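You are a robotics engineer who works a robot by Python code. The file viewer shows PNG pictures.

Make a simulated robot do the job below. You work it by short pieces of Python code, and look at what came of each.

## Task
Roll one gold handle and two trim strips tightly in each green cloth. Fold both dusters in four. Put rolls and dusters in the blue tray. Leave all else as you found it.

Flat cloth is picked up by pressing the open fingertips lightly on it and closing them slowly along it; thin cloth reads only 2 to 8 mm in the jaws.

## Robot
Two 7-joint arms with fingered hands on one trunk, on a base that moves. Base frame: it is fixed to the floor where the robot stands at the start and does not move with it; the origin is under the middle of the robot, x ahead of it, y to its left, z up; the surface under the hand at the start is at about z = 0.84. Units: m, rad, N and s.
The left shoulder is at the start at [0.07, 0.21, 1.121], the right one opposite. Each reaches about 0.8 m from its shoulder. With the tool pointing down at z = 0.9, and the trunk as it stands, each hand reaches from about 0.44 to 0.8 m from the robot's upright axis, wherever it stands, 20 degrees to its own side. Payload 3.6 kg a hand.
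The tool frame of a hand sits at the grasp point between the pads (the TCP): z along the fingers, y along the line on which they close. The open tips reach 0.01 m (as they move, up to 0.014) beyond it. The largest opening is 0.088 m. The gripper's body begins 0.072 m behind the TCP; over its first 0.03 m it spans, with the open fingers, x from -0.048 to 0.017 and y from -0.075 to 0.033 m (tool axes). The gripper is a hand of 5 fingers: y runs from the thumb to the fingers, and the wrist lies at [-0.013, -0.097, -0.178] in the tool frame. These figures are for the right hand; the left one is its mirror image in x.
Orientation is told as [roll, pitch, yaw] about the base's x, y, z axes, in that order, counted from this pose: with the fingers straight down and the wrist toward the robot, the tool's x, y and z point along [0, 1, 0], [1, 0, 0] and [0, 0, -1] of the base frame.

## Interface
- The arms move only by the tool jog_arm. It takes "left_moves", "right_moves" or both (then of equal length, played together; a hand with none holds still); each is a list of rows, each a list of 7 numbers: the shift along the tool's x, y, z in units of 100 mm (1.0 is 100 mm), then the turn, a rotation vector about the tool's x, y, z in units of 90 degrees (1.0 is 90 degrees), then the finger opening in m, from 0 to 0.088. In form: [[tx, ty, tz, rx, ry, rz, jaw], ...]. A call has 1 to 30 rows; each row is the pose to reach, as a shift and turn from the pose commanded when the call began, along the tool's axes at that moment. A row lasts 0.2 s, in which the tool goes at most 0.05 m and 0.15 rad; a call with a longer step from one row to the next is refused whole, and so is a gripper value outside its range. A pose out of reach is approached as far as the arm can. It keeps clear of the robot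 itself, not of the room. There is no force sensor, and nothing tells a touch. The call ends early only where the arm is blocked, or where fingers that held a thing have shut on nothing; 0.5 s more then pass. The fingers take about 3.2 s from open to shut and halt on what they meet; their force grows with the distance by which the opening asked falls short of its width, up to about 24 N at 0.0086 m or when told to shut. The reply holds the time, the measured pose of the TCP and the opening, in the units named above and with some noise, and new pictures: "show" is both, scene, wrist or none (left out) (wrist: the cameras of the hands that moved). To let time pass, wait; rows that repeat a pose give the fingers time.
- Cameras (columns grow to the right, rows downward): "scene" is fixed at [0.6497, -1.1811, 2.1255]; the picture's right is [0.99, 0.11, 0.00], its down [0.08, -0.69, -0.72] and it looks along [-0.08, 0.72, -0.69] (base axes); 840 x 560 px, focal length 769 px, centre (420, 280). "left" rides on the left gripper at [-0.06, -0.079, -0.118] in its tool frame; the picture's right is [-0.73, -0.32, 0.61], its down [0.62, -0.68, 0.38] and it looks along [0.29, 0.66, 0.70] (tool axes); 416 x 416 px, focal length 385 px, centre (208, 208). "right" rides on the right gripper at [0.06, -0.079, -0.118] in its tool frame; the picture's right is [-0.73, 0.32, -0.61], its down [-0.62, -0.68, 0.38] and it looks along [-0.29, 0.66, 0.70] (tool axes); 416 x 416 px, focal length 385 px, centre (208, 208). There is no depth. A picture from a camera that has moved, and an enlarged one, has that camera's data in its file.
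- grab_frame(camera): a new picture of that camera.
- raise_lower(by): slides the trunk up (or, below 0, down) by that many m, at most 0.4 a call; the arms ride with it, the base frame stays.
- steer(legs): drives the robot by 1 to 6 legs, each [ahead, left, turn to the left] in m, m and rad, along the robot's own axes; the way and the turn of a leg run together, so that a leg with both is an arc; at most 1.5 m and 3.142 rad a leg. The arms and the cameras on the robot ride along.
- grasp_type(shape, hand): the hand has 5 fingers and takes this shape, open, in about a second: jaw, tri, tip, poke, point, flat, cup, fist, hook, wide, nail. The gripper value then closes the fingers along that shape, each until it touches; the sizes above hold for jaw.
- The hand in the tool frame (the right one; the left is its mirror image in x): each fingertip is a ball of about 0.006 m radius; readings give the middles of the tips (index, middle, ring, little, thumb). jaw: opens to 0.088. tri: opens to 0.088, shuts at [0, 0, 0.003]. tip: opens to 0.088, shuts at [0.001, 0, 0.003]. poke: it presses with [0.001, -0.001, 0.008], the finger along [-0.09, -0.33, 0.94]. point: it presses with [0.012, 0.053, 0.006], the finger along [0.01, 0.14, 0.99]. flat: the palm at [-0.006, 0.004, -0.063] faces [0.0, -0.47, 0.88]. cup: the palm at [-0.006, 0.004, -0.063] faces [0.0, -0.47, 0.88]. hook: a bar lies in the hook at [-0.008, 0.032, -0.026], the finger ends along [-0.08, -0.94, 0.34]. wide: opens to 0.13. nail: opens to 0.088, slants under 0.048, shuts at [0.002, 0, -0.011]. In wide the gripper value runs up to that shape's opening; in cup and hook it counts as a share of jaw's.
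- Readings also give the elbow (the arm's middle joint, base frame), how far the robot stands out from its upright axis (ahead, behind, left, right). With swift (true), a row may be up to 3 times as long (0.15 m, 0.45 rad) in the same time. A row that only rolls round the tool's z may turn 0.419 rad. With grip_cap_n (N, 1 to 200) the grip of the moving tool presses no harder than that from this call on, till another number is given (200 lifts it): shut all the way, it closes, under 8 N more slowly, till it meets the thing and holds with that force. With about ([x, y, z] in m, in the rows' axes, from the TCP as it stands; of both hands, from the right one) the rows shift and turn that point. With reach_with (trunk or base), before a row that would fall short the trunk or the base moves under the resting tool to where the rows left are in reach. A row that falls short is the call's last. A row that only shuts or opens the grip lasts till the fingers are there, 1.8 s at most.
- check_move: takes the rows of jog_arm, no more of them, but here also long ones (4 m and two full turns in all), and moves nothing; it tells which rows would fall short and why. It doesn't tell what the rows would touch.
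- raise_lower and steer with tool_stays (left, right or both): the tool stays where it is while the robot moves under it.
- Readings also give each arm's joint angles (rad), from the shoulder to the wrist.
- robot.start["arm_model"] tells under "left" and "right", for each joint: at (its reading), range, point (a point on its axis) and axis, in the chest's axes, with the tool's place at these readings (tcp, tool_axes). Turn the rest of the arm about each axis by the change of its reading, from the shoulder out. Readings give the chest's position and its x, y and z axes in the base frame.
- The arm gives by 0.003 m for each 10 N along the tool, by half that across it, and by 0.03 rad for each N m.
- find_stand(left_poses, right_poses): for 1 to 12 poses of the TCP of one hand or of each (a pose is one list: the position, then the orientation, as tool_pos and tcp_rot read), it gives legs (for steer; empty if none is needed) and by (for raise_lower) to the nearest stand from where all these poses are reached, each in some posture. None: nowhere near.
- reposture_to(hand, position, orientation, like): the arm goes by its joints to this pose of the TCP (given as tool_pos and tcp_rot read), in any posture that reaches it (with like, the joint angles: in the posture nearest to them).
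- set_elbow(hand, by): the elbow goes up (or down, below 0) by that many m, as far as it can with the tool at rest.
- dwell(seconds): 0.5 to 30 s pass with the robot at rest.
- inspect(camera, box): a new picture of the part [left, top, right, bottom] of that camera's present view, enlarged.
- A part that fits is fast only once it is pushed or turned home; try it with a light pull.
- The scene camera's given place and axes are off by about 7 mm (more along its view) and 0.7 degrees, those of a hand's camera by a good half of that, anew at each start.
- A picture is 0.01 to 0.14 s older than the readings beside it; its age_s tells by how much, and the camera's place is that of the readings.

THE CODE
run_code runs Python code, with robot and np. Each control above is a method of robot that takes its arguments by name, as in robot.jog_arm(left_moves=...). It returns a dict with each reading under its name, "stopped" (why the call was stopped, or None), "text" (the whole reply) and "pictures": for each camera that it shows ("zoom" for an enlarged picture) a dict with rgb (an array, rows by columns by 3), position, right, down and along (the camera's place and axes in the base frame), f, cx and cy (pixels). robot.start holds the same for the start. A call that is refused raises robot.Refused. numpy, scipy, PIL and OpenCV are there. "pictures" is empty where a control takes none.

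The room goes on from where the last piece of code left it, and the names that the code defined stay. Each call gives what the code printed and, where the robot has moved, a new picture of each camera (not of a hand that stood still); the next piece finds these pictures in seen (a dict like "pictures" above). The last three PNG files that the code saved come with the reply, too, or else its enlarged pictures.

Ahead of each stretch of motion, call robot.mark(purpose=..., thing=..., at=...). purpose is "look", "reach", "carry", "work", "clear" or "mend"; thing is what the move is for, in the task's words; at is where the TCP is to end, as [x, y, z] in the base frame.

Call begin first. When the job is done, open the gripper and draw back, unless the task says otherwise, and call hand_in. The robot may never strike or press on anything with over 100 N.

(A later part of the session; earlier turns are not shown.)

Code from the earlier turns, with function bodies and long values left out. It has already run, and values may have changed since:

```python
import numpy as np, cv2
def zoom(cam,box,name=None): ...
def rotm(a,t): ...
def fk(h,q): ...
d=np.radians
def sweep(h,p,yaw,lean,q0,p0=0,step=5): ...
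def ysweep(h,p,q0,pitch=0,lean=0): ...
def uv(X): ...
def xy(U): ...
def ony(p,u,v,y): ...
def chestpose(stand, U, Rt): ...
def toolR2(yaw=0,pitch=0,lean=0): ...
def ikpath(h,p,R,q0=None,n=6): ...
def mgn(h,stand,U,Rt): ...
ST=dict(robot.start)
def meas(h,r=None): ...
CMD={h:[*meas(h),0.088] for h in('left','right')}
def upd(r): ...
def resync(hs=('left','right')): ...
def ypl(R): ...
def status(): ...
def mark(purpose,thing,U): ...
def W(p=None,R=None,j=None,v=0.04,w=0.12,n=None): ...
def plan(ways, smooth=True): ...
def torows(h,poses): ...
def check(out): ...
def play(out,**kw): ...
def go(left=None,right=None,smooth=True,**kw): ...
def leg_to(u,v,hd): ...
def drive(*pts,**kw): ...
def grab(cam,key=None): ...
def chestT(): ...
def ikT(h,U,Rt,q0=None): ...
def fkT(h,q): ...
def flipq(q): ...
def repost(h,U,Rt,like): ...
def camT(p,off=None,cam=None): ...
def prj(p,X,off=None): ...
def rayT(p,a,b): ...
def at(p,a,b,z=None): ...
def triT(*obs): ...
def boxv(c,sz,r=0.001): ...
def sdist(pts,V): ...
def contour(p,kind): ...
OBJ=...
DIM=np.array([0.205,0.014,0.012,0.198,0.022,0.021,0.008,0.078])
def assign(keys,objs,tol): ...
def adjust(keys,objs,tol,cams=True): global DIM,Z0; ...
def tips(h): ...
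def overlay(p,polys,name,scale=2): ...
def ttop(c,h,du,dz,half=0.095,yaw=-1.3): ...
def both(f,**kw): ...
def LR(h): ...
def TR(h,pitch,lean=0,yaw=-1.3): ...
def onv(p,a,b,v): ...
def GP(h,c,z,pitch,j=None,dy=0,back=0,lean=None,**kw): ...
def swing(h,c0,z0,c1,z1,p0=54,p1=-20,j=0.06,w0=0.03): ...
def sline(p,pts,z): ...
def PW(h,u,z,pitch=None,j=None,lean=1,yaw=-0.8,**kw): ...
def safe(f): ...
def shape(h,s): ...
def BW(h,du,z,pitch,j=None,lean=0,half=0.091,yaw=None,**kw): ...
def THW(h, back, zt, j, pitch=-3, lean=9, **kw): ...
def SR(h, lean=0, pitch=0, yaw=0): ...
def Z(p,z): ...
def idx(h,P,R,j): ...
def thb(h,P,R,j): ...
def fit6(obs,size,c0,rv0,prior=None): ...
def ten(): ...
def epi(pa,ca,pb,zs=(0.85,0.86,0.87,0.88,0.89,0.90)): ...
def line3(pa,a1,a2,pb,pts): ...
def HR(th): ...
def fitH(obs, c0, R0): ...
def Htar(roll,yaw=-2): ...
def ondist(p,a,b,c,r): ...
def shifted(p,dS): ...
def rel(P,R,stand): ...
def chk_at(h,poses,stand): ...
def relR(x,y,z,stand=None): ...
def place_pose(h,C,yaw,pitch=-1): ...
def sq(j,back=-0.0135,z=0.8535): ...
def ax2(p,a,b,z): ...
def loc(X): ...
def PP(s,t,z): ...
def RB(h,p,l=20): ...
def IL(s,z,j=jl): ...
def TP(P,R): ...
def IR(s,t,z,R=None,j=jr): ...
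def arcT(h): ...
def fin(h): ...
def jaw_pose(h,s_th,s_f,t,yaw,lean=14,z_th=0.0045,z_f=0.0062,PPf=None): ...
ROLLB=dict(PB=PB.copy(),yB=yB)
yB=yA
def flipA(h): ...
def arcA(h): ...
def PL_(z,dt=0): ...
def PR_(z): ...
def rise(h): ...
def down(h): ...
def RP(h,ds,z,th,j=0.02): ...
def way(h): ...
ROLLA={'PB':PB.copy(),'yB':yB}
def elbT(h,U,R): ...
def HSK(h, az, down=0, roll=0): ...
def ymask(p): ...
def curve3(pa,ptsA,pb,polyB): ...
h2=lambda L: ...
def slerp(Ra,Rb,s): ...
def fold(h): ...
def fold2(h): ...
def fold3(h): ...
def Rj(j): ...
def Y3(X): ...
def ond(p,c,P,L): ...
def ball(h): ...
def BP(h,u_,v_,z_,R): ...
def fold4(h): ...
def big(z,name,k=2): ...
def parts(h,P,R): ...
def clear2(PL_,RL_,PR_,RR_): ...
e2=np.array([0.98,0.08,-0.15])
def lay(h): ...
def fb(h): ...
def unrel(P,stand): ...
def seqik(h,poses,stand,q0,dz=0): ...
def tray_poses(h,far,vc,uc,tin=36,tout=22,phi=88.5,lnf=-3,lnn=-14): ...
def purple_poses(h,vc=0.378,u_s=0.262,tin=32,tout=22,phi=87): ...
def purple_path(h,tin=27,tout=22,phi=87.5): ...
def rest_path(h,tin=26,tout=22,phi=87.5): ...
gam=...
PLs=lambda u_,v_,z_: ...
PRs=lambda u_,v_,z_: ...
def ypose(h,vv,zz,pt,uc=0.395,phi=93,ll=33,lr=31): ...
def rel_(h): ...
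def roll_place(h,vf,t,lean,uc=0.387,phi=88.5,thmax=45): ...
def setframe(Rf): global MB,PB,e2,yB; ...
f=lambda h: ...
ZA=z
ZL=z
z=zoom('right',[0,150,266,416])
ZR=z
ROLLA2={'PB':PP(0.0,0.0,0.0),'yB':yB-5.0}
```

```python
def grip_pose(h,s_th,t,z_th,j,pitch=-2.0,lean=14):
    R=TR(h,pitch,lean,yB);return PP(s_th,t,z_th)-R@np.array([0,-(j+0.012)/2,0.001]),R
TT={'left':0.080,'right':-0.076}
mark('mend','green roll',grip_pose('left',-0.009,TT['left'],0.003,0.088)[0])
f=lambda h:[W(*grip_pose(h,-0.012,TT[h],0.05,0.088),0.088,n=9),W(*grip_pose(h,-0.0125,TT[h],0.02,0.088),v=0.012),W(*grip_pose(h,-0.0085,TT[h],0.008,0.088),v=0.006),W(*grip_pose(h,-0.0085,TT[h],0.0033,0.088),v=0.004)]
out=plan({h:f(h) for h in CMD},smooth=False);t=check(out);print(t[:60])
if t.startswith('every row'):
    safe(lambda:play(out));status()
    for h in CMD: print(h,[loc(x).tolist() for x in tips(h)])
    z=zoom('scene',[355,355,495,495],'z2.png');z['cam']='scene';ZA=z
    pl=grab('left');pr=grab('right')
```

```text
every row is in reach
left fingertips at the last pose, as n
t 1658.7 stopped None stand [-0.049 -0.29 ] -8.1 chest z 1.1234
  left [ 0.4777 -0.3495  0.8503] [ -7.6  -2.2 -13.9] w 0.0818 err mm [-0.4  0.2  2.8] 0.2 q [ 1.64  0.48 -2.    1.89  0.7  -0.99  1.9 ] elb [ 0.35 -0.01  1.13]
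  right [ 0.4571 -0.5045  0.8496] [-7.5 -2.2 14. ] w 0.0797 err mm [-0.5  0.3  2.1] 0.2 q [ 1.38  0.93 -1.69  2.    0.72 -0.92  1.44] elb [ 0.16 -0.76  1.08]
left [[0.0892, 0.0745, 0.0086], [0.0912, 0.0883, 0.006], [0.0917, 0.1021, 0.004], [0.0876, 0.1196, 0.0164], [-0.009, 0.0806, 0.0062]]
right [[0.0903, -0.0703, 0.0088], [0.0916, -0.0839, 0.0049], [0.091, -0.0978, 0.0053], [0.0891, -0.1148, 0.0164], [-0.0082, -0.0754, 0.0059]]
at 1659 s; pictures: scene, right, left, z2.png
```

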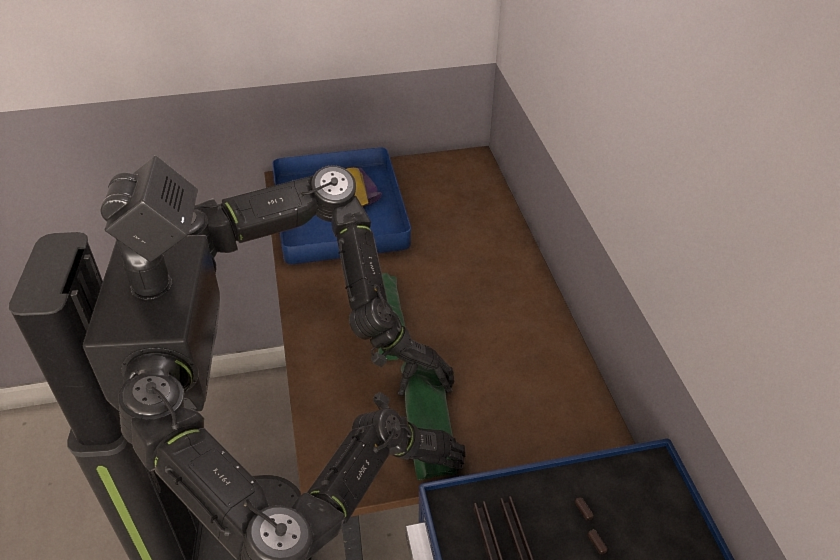

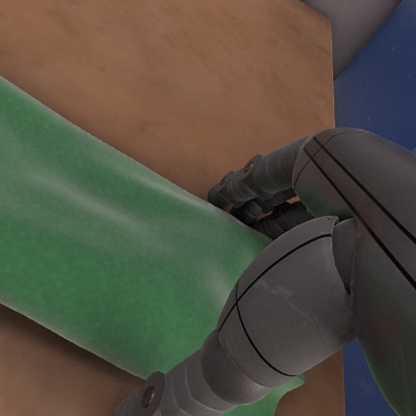

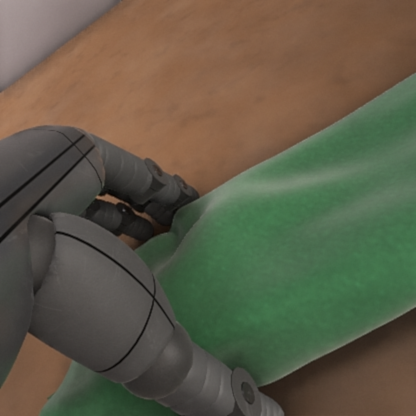

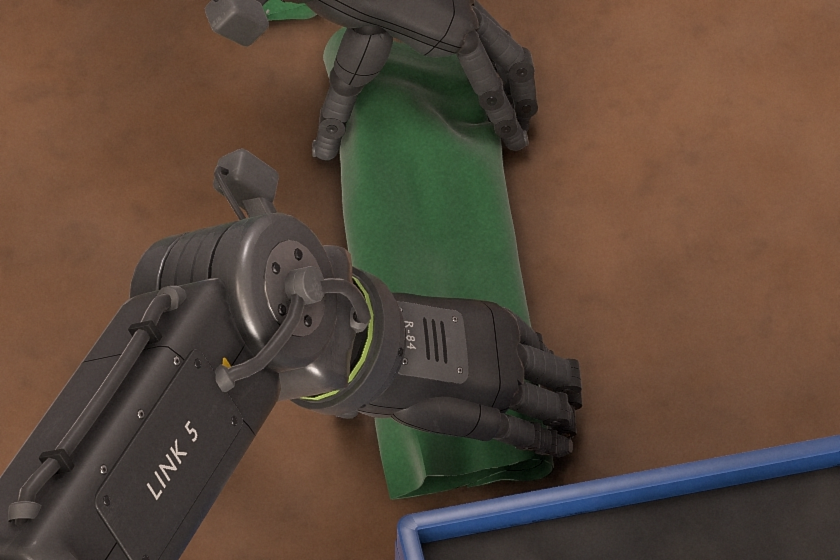

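```python
def tcp_pose(h,s,t,z,pitch=-3.0,lean=14): return PP(s,t,z),TR(h,pitch,lean,yB)
l0={h:loc(meas(h)[0]) for h in CMD};print(l0)
f=lambda h:[W(*tcp_pose(h,l0[h][0],l0[h][1],0.0066),0.086,n=1),W(*tcp_pose(h,l0[h][0]+0.010,l0[h][1],0.0074,-3.2),0.048,n=9),W(*tcp_pose(h,l0[h][0]+0.010,l0[h][1],0.0074,-3.2),0.02,n=5),W(n=1)]
safe(lambda:both(f,smooth=False,grip_cap_n=12));status()
for h in CMD: print(h,[loc(x).tolist() for x in tips(h)])
z=zoom('scene',[355,355,495,495],'z2.png');z['cam']='scene';ZA=z
pl=grab('left');pr=grab('right')
```

```text
{'left': array([0.041 , 0.0804, 0.0088]), 'right': array([ 0.0409, -0.076 ,  0.0081])}
t 1665.0 stopped None stand [-0.049 -0.29 ] -8.1 chest z 1.1243
  left [ 0.4886 -0.3506  0.8522] [ -7.7  -3.5 -13.8] w 0.0353 err mm [1.  0.2 3.3] 0.4 q [ 1.63  0.47 -2.    1.86  0.69 -0.98  1.88] elb [ 0.35 -0.02  1.13]
  right [ 0.4674 -0.5054  0.851 ] [-7.6 -3.3 14. ] w 0.045 err mm [0.3 0.4 2.1] 0.2 q [ 1.39  0.92 -1.7   1.97  0.7  -0.9   1.45] elb [ 0.16 -0.76  1.08]
left [[0.077, 0.0756, 0.0104], [0.0771, 0.089, 0.007], [0.0767, 0.1024, 0.0056], [0.0756, 0.1184, 0.0133], [0.0316, 0.0787, 0.0074]]
right [[0.0822, -0.0703, 0.0086], [0.0823, -0.0838, 0.0067], [0.0775, -0.0985, 0.0055], [0.0761, -0.113, 0.0114], [0.0255, -0.0735, 0.0075]]
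at 1665 s; pictures: scene, right, left, z2.png
```

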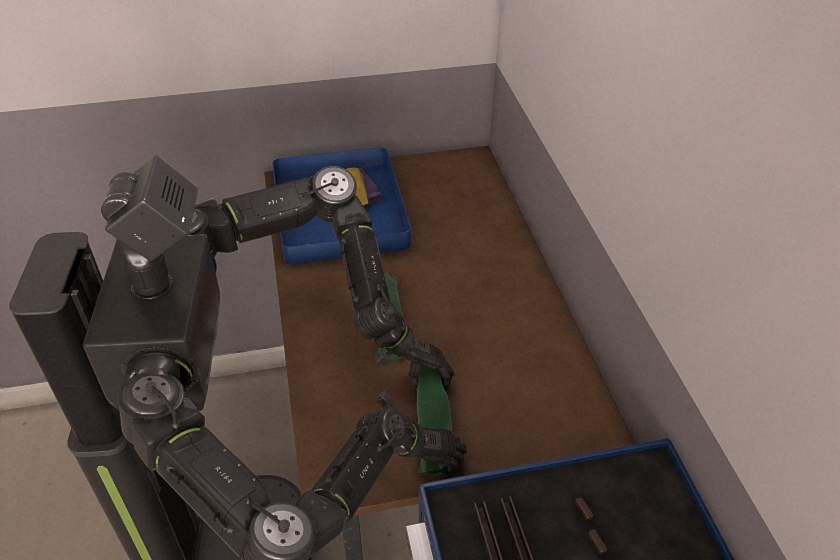

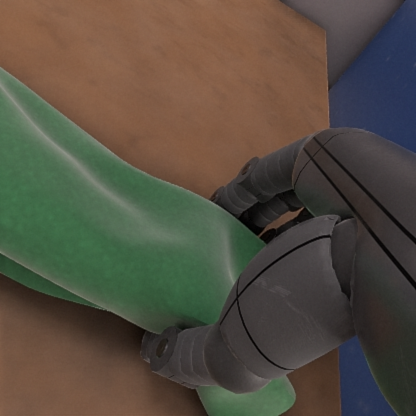

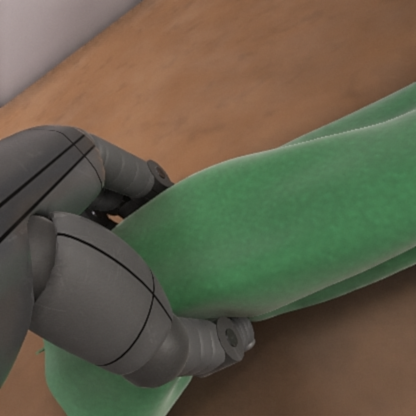

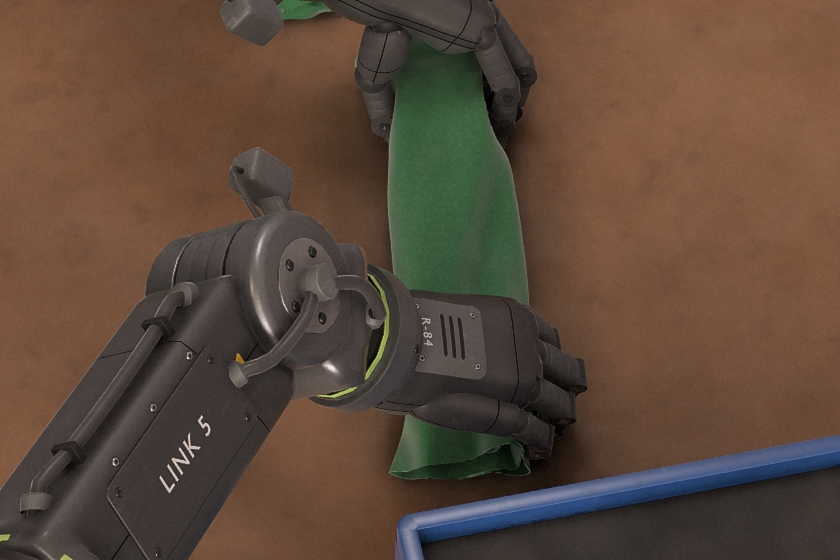

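```python
for h in CMD: CMD[h][2]=0.02
P0={h:CMD[h][0].copy() for h in CMD}
safe(lambda:both(lambda h:[W(P0[h]+[0,0,0.022],v=0.003),W(n=2)],grip_cap_n=12));status()
for h in CMD: print(h,[loc(x).tolist() for x in tips(h)])
z=zoom('scene',[385,435,475,495]);z['cam']='scene';ZA2=z;gam(z,'z1.png',0.7)
pl=grab('left');pr=grab('right');gam(pl,'z2.png',0.7,2);gam(pr,'z3.png',0.7,2)
```

```text
t 1670.1 stopped None stand [-0.049 -0.29 ] -8.1 chest z 1.1233
  left [ 0.4873 -0.3508  0.8716] [ -7.6  -3.1 -13.9] w 0.0264 err mm [-0.4 -0.   0.7] 0.2 q [ 1.69  0.48 -1.99  1.89  0.75 -0.98  1.87] elb [ 0.35 -0.01  1.14]
  right [ 0.4676 -0.5061  0.8704] [-7.7 -3.3 14. ] w 0.0186 err mm [ 0.5 -0.3 -0.5] 0.3 q [ 1.43  0.93 -1.68  1.99  0.76 -0.94  1.42] elb [ 0.16 -0.76  1.09]
left [[0.0666, 0.0746, 0.029], [0.0719, 0.0884, 0.0262], [0.0701, 0.1024, 0.0253], [0.072, 0.1175, 0.0328], [0.0339, 0.0798, 0.0269]]
right [[0.0684, -0.0705, 0.0282], [0.0667, -0.0842, 0.0246], [0.0623, -0.0984, 0.023], [0.0636, -0.1136, 0.0311], [0.0421, -0.0747, 0.0276]]
at 1670 s; pictures: scene, right, left, z1.png, z2.png, z3.png
```

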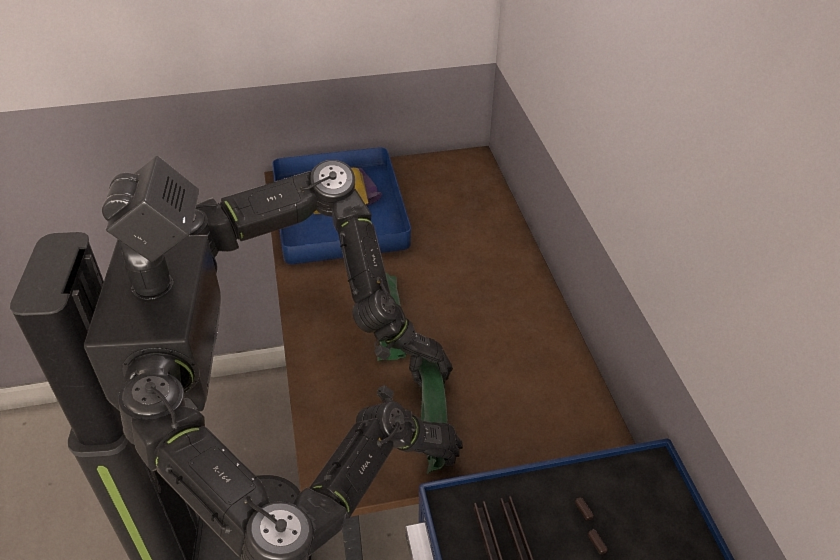

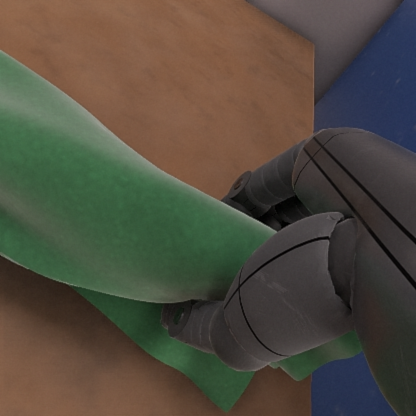

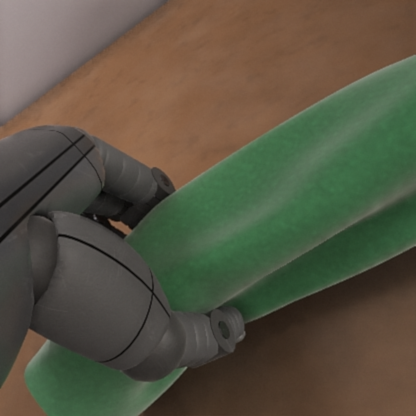

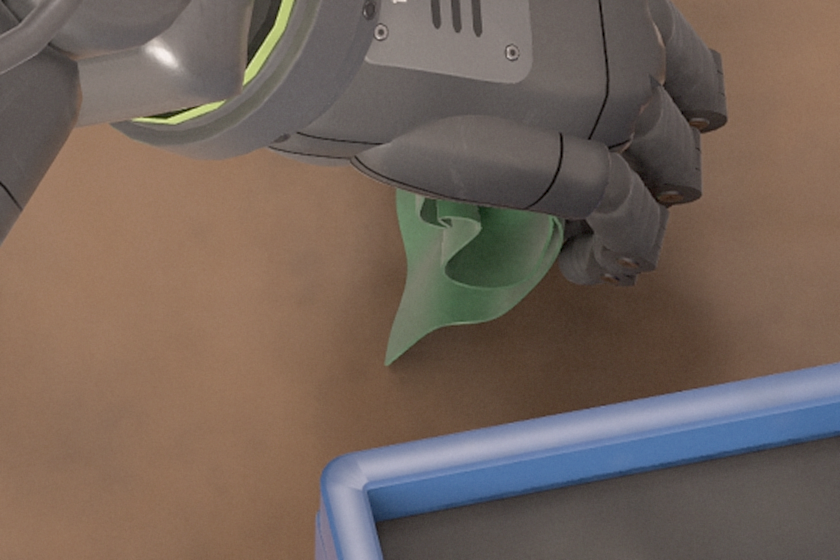

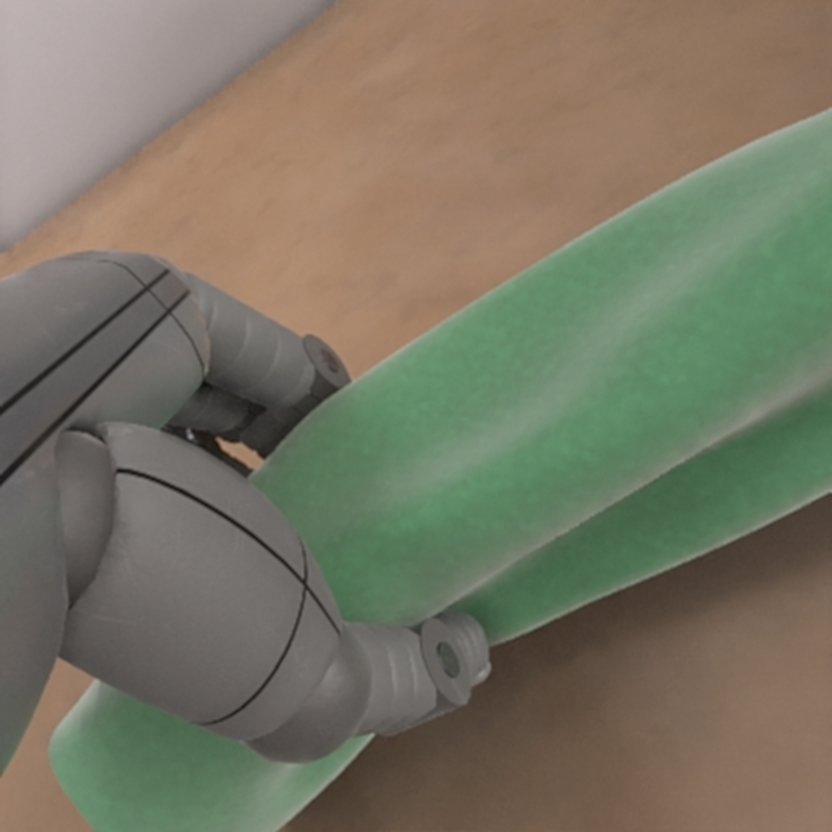

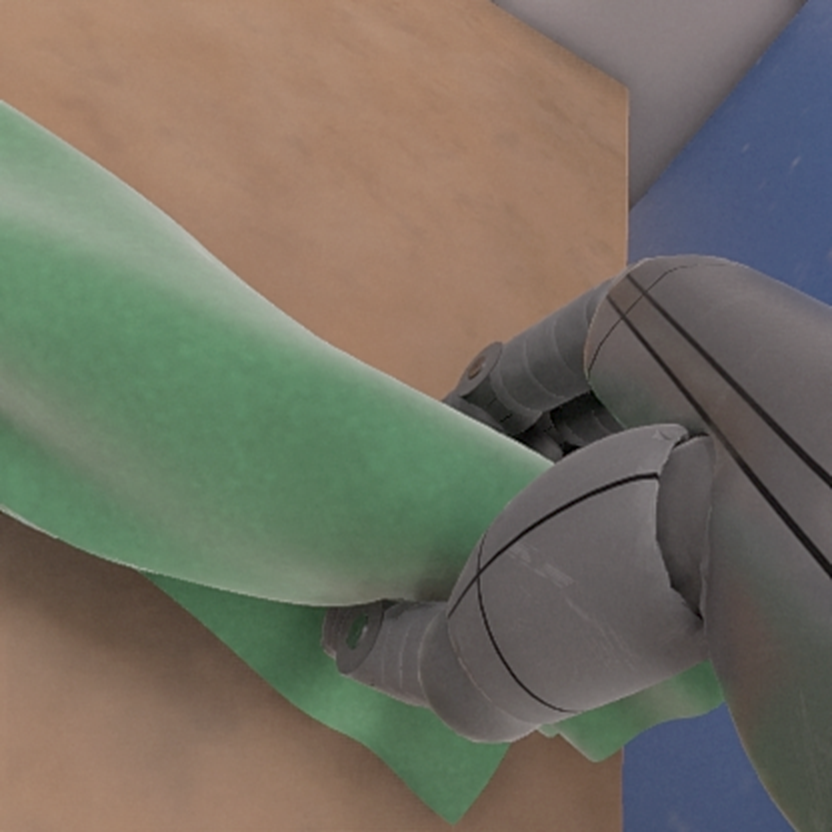

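```python
print('tail corner',loc(triT((ZA2,387,365),(pr,455/2,825/2))[0]),triT((ZA2,387,365),(pr,455/2,825/2))[1])
z=zoom('scene',[385,340,475,420]);z['cam']='scene';ZA3=z;gam(z,'z1.png',0.7)
z=zoom('right',[150,280,416,416]);z['cam']='right';gam(z,'z2.png',0.6,2);ZR=z
z=zoom('scene',[415,445,465,480]);z['cam']='scene';ZA4=z;gam(z,'z3.png',0.6)
print(loc(uv(pl['position'])),loc(uv(pr['position'])))
```

```text
tail corner [ 0.0242 -0.1167 -0.0025] [0.0009, 0.0009]
[-0.0354  0.0506  0.1532] [-0.0348 -0.047   0.1526]
at 1671 s; pictures: z1.png, z2.png, z3.png
```

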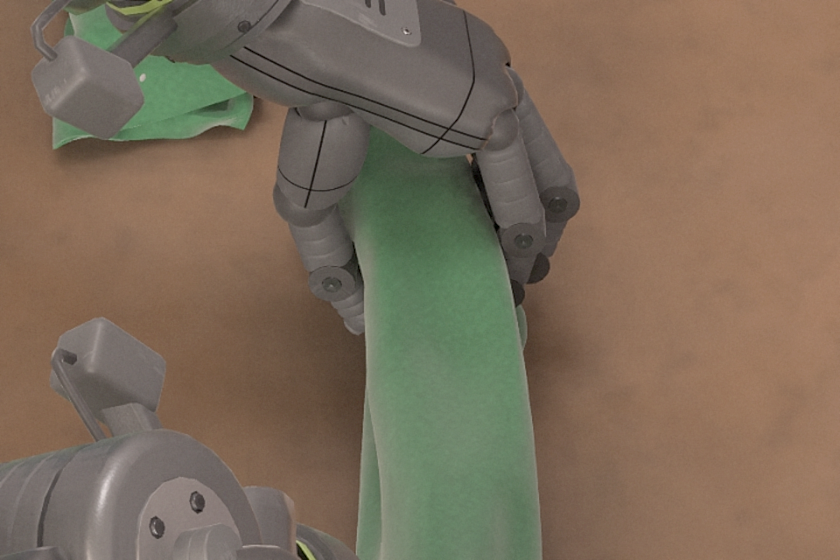

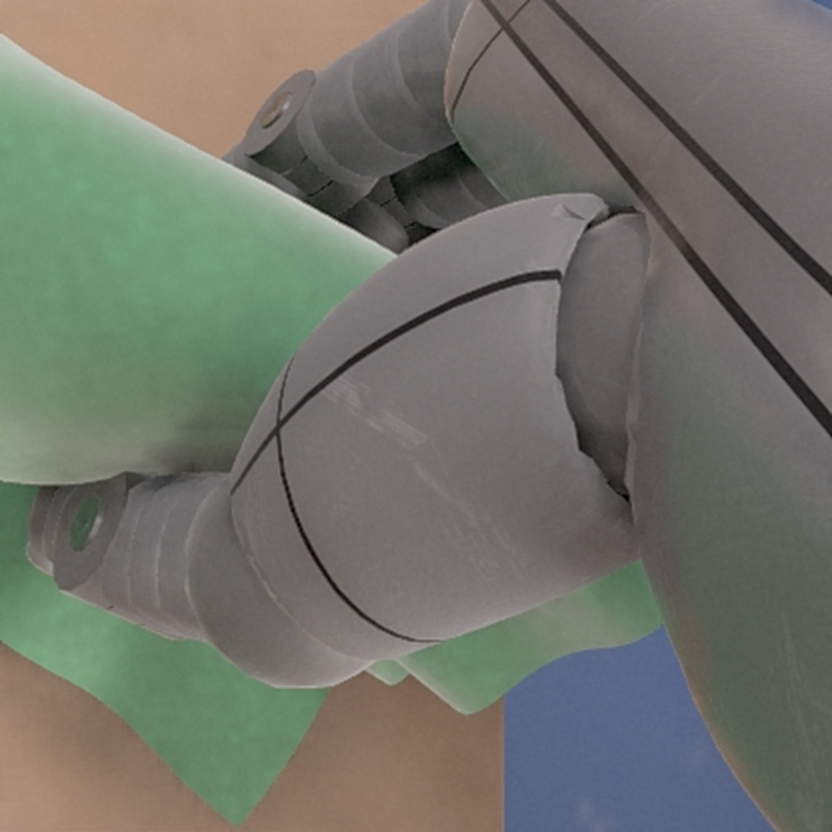

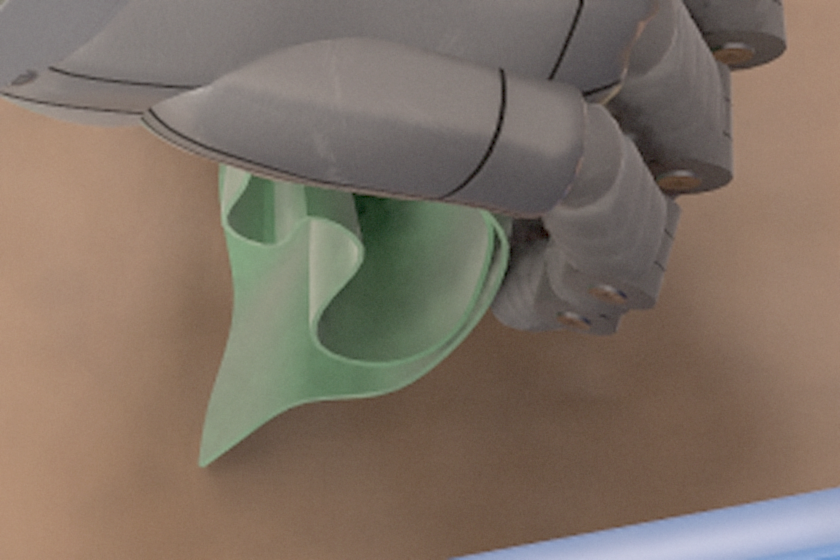

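```python
import inspect as _i
status()
```

```text
t 1670.1 stopped None stand [-0.049 -0.29 ] -8.1 chest z 1.1233
  left [ 0.4873 -0.3508  0.8716] [ -7.6  -3.1 -13.9] w 0.0264 err mm [-0.4 -0.   0.7] 0.2 q [ 1.69  0.48 -1.99  1.89  0.75 -0.98  1.87] elb [ 0.35 -0.01  1.14]
  right [ 0.4676 -0.5061  0.8704] [-7.7 -3.3 14. ] w 0.0186 err mm [ 0.5 -0.3 -0.5] 0.3 q [ 1.43  0.93 -1.68  1.99  0.76 -0.94  1.42] elb [ 0.16 -0.76  1.09]
at 1671 s; pictures: none, as the robot has not moved
```

```python
L=grab('left');R_=grab('right')
big(L,'l.png');big(R_,'r.png')
z=zoom('scene',[355,335,515,495],'s.png')
print(CMD['left'][2],CMD['right'][2],loc(CMD['left'][0]),loc(CMD['right'][0]))
for h in('left','right'): print(h,[loc(t) for t in tips(h)])
```

```text
0.02 0.02 [0.051  0.0804 0.0294] [ 0.0509 -0.076   0.0294]
left [array([0.0666, 0.0746, 0.029 ]), array([0.0719, 0.0884, 0.0262]), array([0.0701, 0.1024, 0.0253]), array([0.072 , 0.1175, 0.0328]), array([0.0339, 0.0798, 0.0269])]
right [array([ 0.0684, -0.0705,  0.0282]), array([ 0.0667, -0.0842,  0.0246]), array([ 0.0623, -0.0984,  0.023 ]), array([ 0.0636, -0.1136,  0.0311]), array([ 0.0421, -0.0747,  0.0276])]
at 1671 s; pictures: l.png, r.png, s.png
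```

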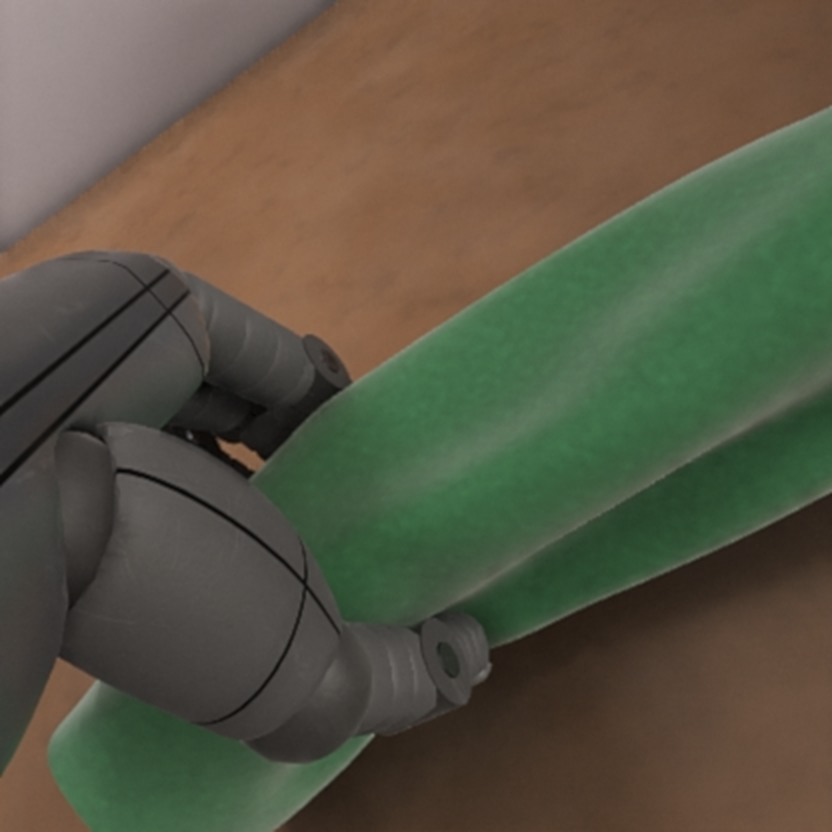

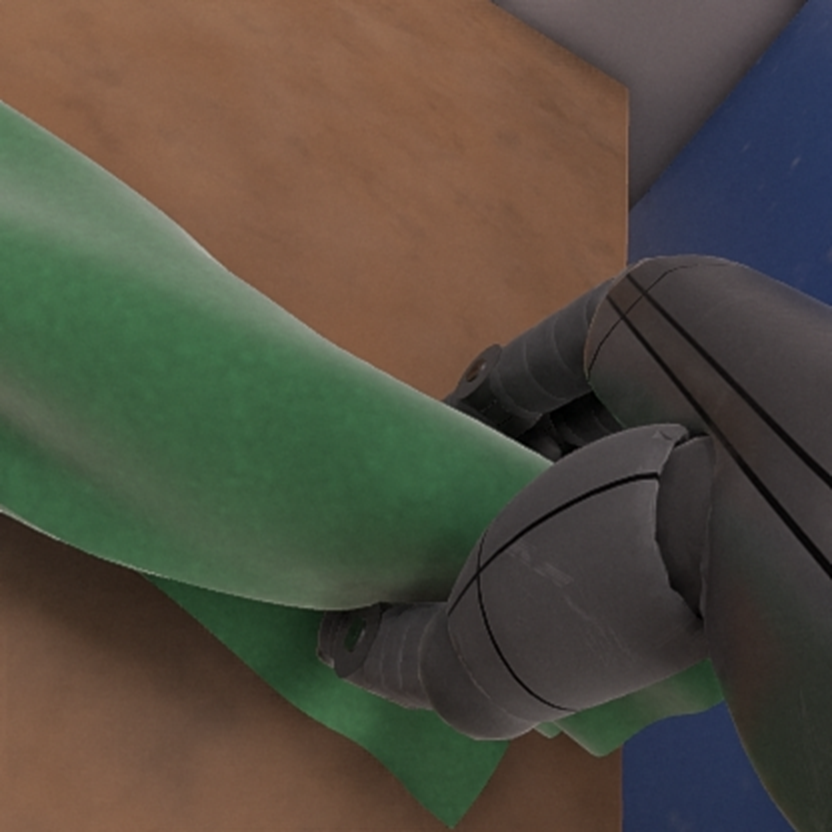

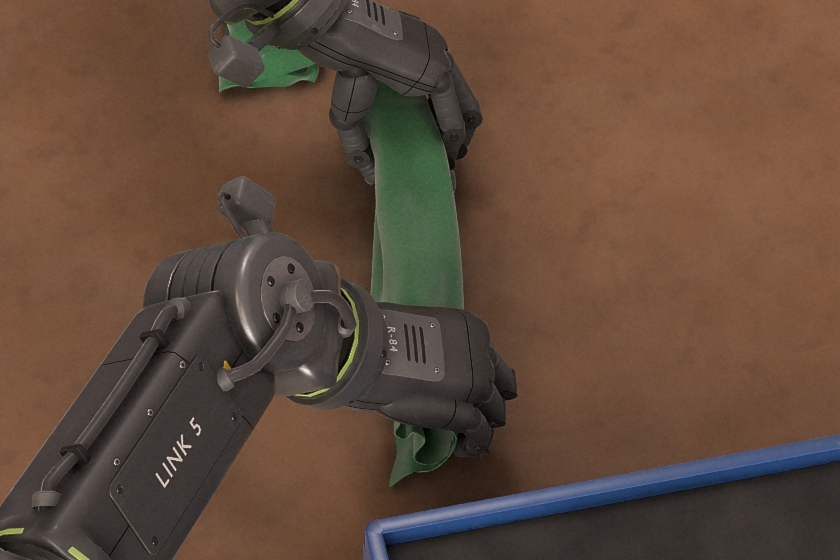

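```python
z=zoom('scene',[405,435,475,490]);gam(z,'s.png',0.7)
z=zoom('right',[130,250,416,416]);gam(z,'r.png',0.7)
z=zoom('left',[0,180,416,416]);gam(z,'l.png',0.7)
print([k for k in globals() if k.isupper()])
```

```text
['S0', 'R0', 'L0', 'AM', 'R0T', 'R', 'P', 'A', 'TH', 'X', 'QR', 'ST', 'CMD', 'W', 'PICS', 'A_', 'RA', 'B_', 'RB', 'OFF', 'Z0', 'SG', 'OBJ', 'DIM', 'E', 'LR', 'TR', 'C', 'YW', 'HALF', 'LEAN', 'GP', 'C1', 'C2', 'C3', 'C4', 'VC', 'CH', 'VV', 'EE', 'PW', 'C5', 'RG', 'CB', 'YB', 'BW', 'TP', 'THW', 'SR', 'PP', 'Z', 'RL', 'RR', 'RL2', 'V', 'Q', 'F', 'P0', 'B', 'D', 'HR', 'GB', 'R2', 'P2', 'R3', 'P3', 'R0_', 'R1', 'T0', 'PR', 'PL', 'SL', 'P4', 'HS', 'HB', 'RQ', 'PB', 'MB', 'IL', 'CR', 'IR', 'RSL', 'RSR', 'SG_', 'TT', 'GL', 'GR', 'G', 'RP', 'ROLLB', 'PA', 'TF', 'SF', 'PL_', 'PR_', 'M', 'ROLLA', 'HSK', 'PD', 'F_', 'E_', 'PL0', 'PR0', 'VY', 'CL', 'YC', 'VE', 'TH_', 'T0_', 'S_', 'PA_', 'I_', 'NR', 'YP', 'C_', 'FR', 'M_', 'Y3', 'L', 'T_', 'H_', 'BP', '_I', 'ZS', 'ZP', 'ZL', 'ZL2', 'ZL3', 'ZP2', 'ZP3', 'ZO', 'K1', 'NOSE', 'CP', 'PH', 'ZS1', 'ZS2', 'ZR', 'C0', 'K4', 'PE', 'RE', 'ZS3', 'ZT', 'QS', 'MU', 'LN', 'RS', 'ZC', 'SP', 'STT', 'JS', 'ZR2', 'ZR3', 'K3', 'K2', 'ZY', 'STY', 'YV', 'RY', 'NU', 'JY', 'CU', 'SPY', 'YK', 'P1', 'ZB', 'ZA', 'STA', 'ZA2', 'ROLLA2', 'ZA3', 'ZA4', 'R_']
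at 1671 s; pictures: s.png, r.png, l.png
```

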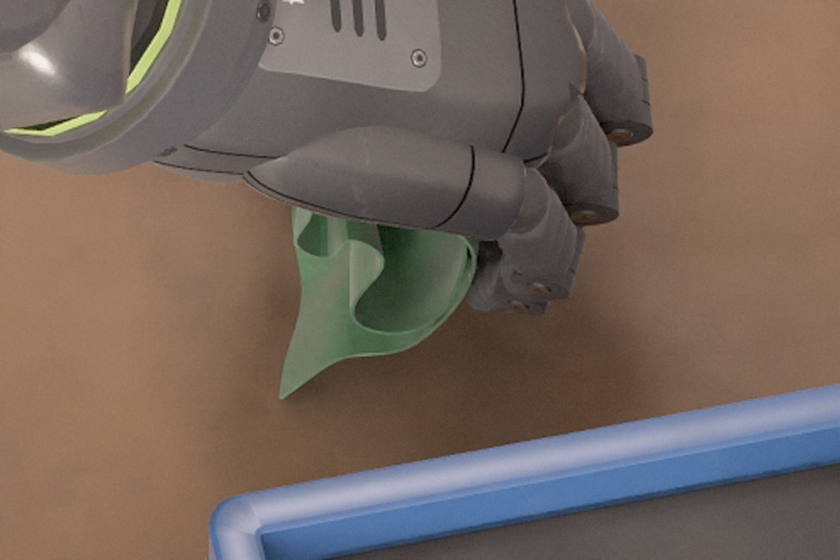

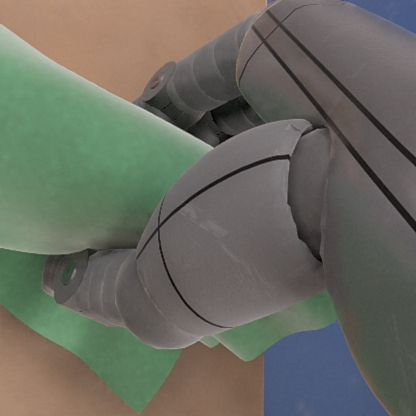

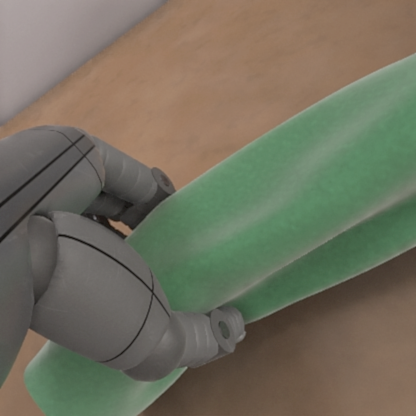

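```python
print(DIM);print(OBJ);print(ROLLA,ROLLA2,ROLLB)
z=grab('scene');big(z,'s.png',2)
```

```text
[0.2104 0.0143 0.0104 0.2006 0.022  0.0198 0.0087 0.0806]
{'s1': ('s', array([ 0.731 , -0.2727, -0.0283])), 's2': ('s', array([ 0.7262, -0.3134, -0.0355])), 's3': ('s', array([ 0.6808, -0.4403,  0.0659])), 's4': ('s', array([ 0.6482, -0.5307,  0.0428])), 'h1': ('h', array([ 0.704 , -0.0011, -0.1424])), 'h2': ('h', array([ 0.5642, -0.1862,  1.6219]))}
{'PB': array([ 0.4265, -0.4238,  0.8415]), 'yB': np.float64(-2.5117735116996442)} {'PB': array([ 0.4265, -0.4238,  0.8415]), 'yB': -7.511773511699644} {'PB': array([ 0.4097, -0.1224,  0.8415]), 'yB': np.float64(-6.656455132498905)}
at 1671 s; pictures: s.png
```

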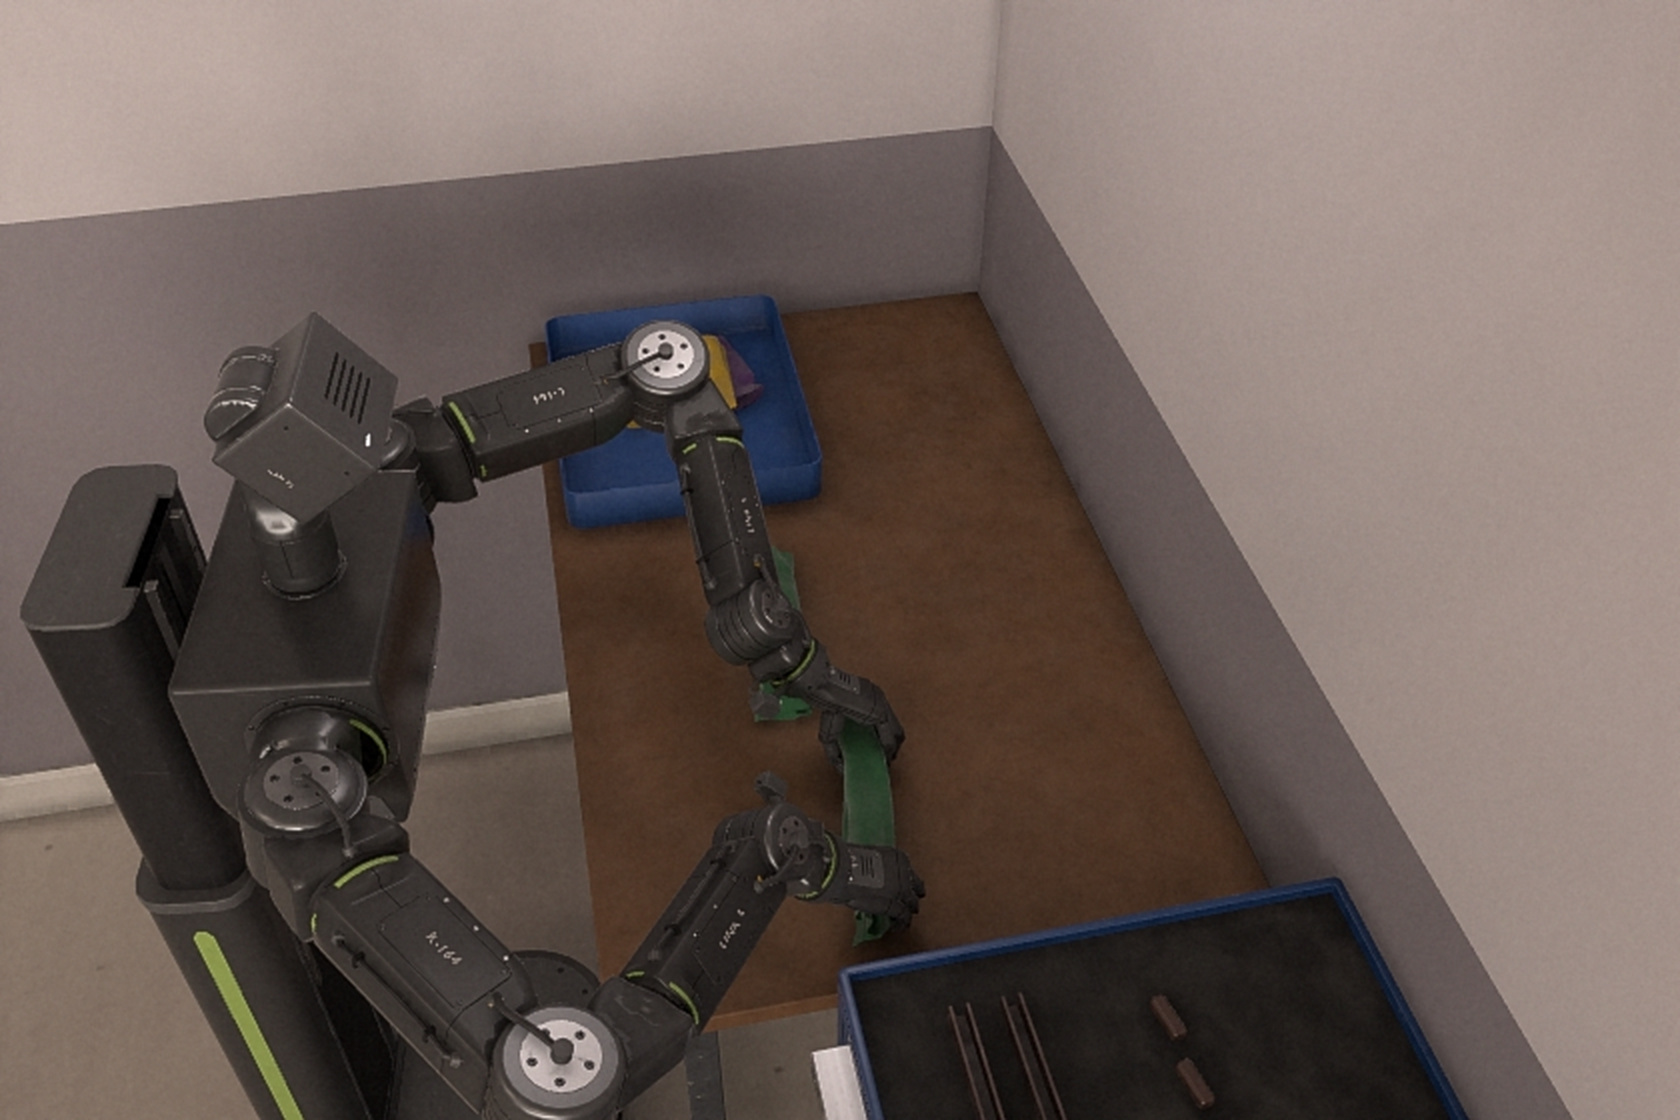

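```python
GB={h:(loc(CMD[h][0]),CMD[h][1].copy()) for h in('left','right')}
mark('carry','roll A',PP(0.045,0,0.06))
ways={h:[W(j=0.0125,n=3),W(PP(GB[h][0][0]-0.003,GB[h][0][1],0.058),rotm(e2,d(8))@GB[h][1],0.0125,v=0.004,w=0.03)] for h in GB}
out=plan(ways);print(check(out)[:80],len(out['left']))
safe(lambda:play(out,grip_cap_n=12));status()
L=grab('left');R_=grab('right');gam(L,'l.png',0.75,2);gam(R_,'r.png',0.75,2)
z=zoom('scene',[355,335,515,495]);gam(z,'s.png',0.75)
```

```text
every row is in reach
left fingertips at the last pose, as now bent (base frame) 11
t 1673.6 stopped None stand [-0.049 -0.29 ] -8.1 chest z 1.1233
  left [ 0.4848 -0.3509  0.8995] [ -7.7   4.9 -14.1] w 0.0152 err mm [ 0.2 -0.5 -0. ] 0.2 q [ 1.76  0.48 -1.95  1.83  1.06 -0.97  1.68] elb [ 0.34 -0.01  1.17]
  right [ 0.4639 -0.5054  0.8995] [-7.6  4.8 14.1] w 0.0087 err mm [-0.2  0.  -0. ] 0.1 q [ 1.52  0.91 -1.65  1.94  1.06 -1.02  1.27] elb [ 0.17 -0.76  1.11]
at 1674 s; pictures: scene, right, left, l.png, r.png, s.png
```

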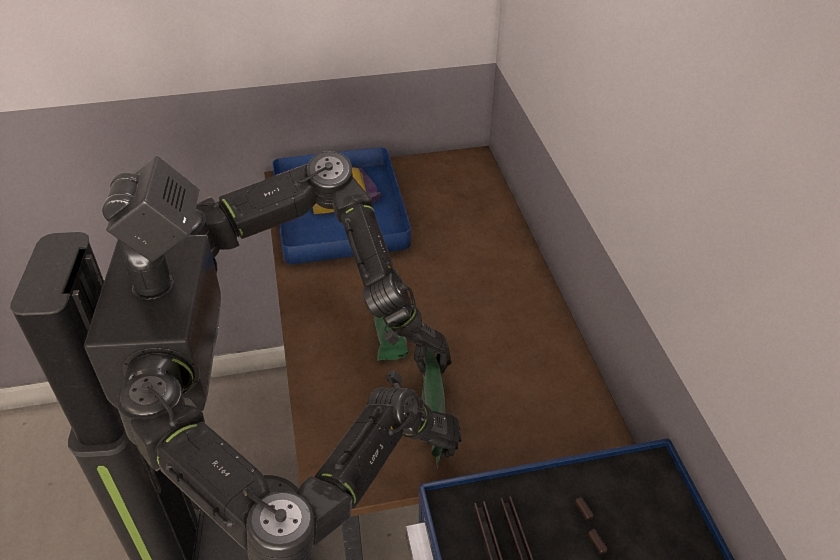

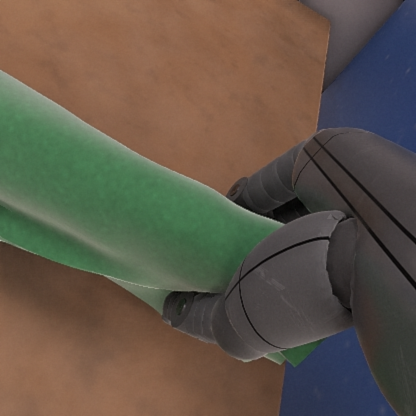

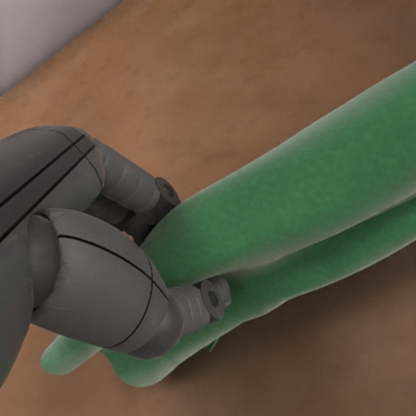

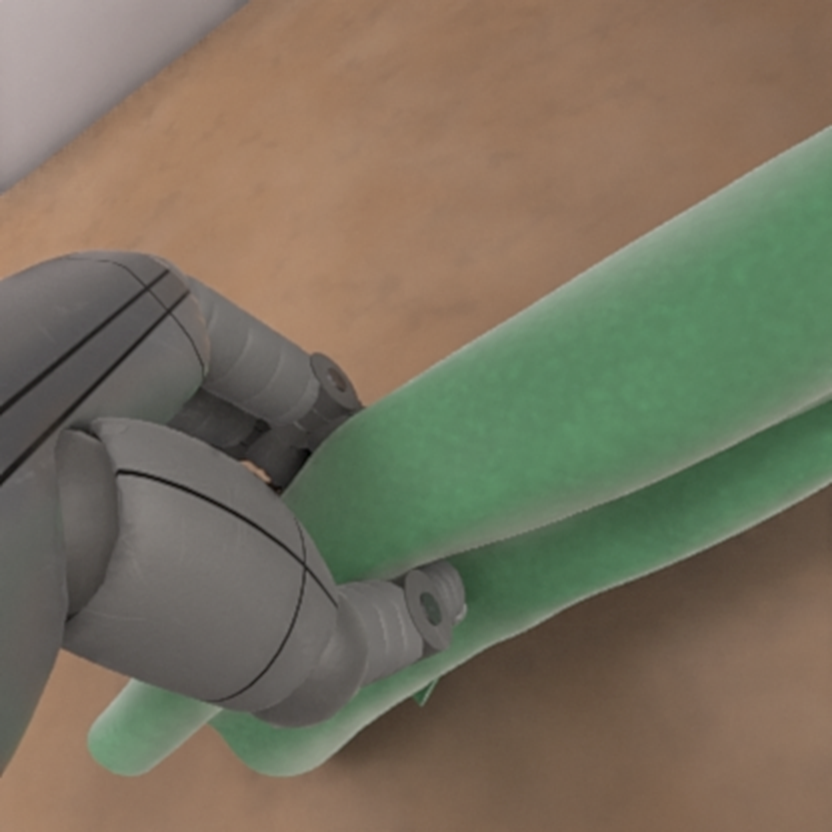

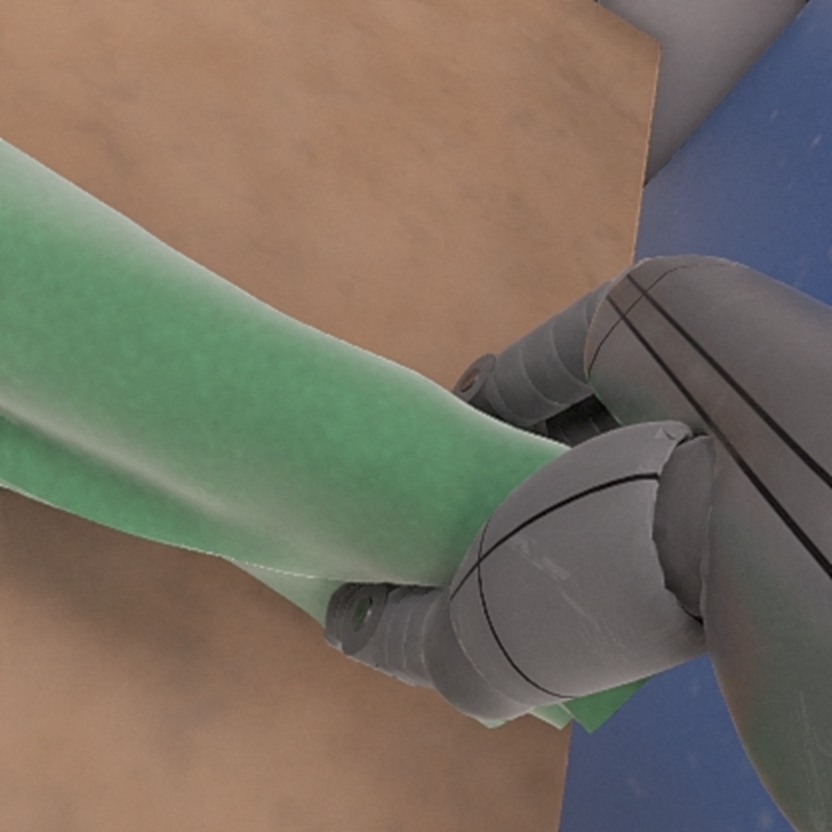

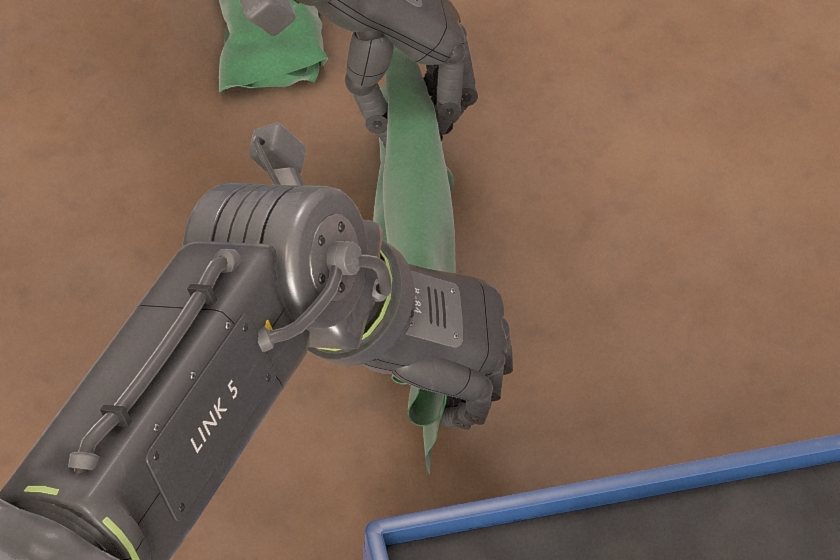

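```python
z=zoom('scene',[410,430,470,480]);gam(z,'s.png',0.7);z['cam']='scene';ZE=z
z=zoom('left',[0,250,250,416]);gam(z,'l.png',0.7,2)
z=zoom('right',[150,270,350,400]);gam(z,'r.png',0.7,2)
for h in('left','right'): print(h,[loc(t) for t in tips(h)])
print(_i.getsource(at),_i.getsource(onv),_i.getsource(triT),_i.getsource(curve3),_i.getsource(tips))
```

```text
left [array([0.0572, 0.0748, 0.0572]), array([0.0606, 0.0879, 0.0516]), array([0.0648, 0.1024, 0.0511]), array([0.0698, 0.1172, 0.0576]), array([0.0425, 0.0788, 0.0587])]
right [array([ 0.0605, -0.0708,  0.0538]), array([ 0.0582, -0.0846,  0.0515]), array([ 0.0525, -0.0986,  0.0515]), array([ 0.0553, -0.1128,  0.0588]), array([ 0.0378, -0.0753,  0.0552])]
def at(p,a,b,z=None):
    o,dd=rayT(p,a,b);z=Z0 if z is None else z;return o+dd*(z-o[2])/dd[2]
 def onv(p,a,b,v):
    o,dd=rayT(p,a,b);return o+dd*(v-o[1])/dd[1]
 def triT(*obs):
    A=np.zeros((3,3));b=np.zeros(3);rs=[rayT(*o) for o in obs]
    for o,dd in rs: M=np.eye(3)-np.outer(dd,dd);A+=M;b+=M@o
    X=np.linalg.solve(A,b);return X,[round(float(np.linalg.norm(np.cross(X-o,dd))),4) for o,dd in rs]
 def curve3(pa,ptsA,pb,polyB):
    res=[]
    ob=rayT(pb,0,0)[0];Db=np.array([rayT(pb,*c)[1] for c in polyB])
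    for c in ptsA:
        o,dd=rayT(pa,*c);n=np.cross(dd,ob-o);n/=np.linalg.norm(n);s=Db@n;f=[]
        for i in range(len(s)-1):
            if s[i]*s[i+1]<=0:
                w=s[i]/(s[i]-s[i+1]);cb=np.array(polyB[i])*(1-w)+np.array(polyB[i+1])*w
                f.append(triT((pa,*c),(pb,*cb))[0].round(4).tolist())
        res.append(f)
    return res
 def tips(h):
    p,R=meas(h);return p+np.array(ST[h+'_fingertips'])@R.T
at 1674 s; pictures: s.png, l.png, r.png
```

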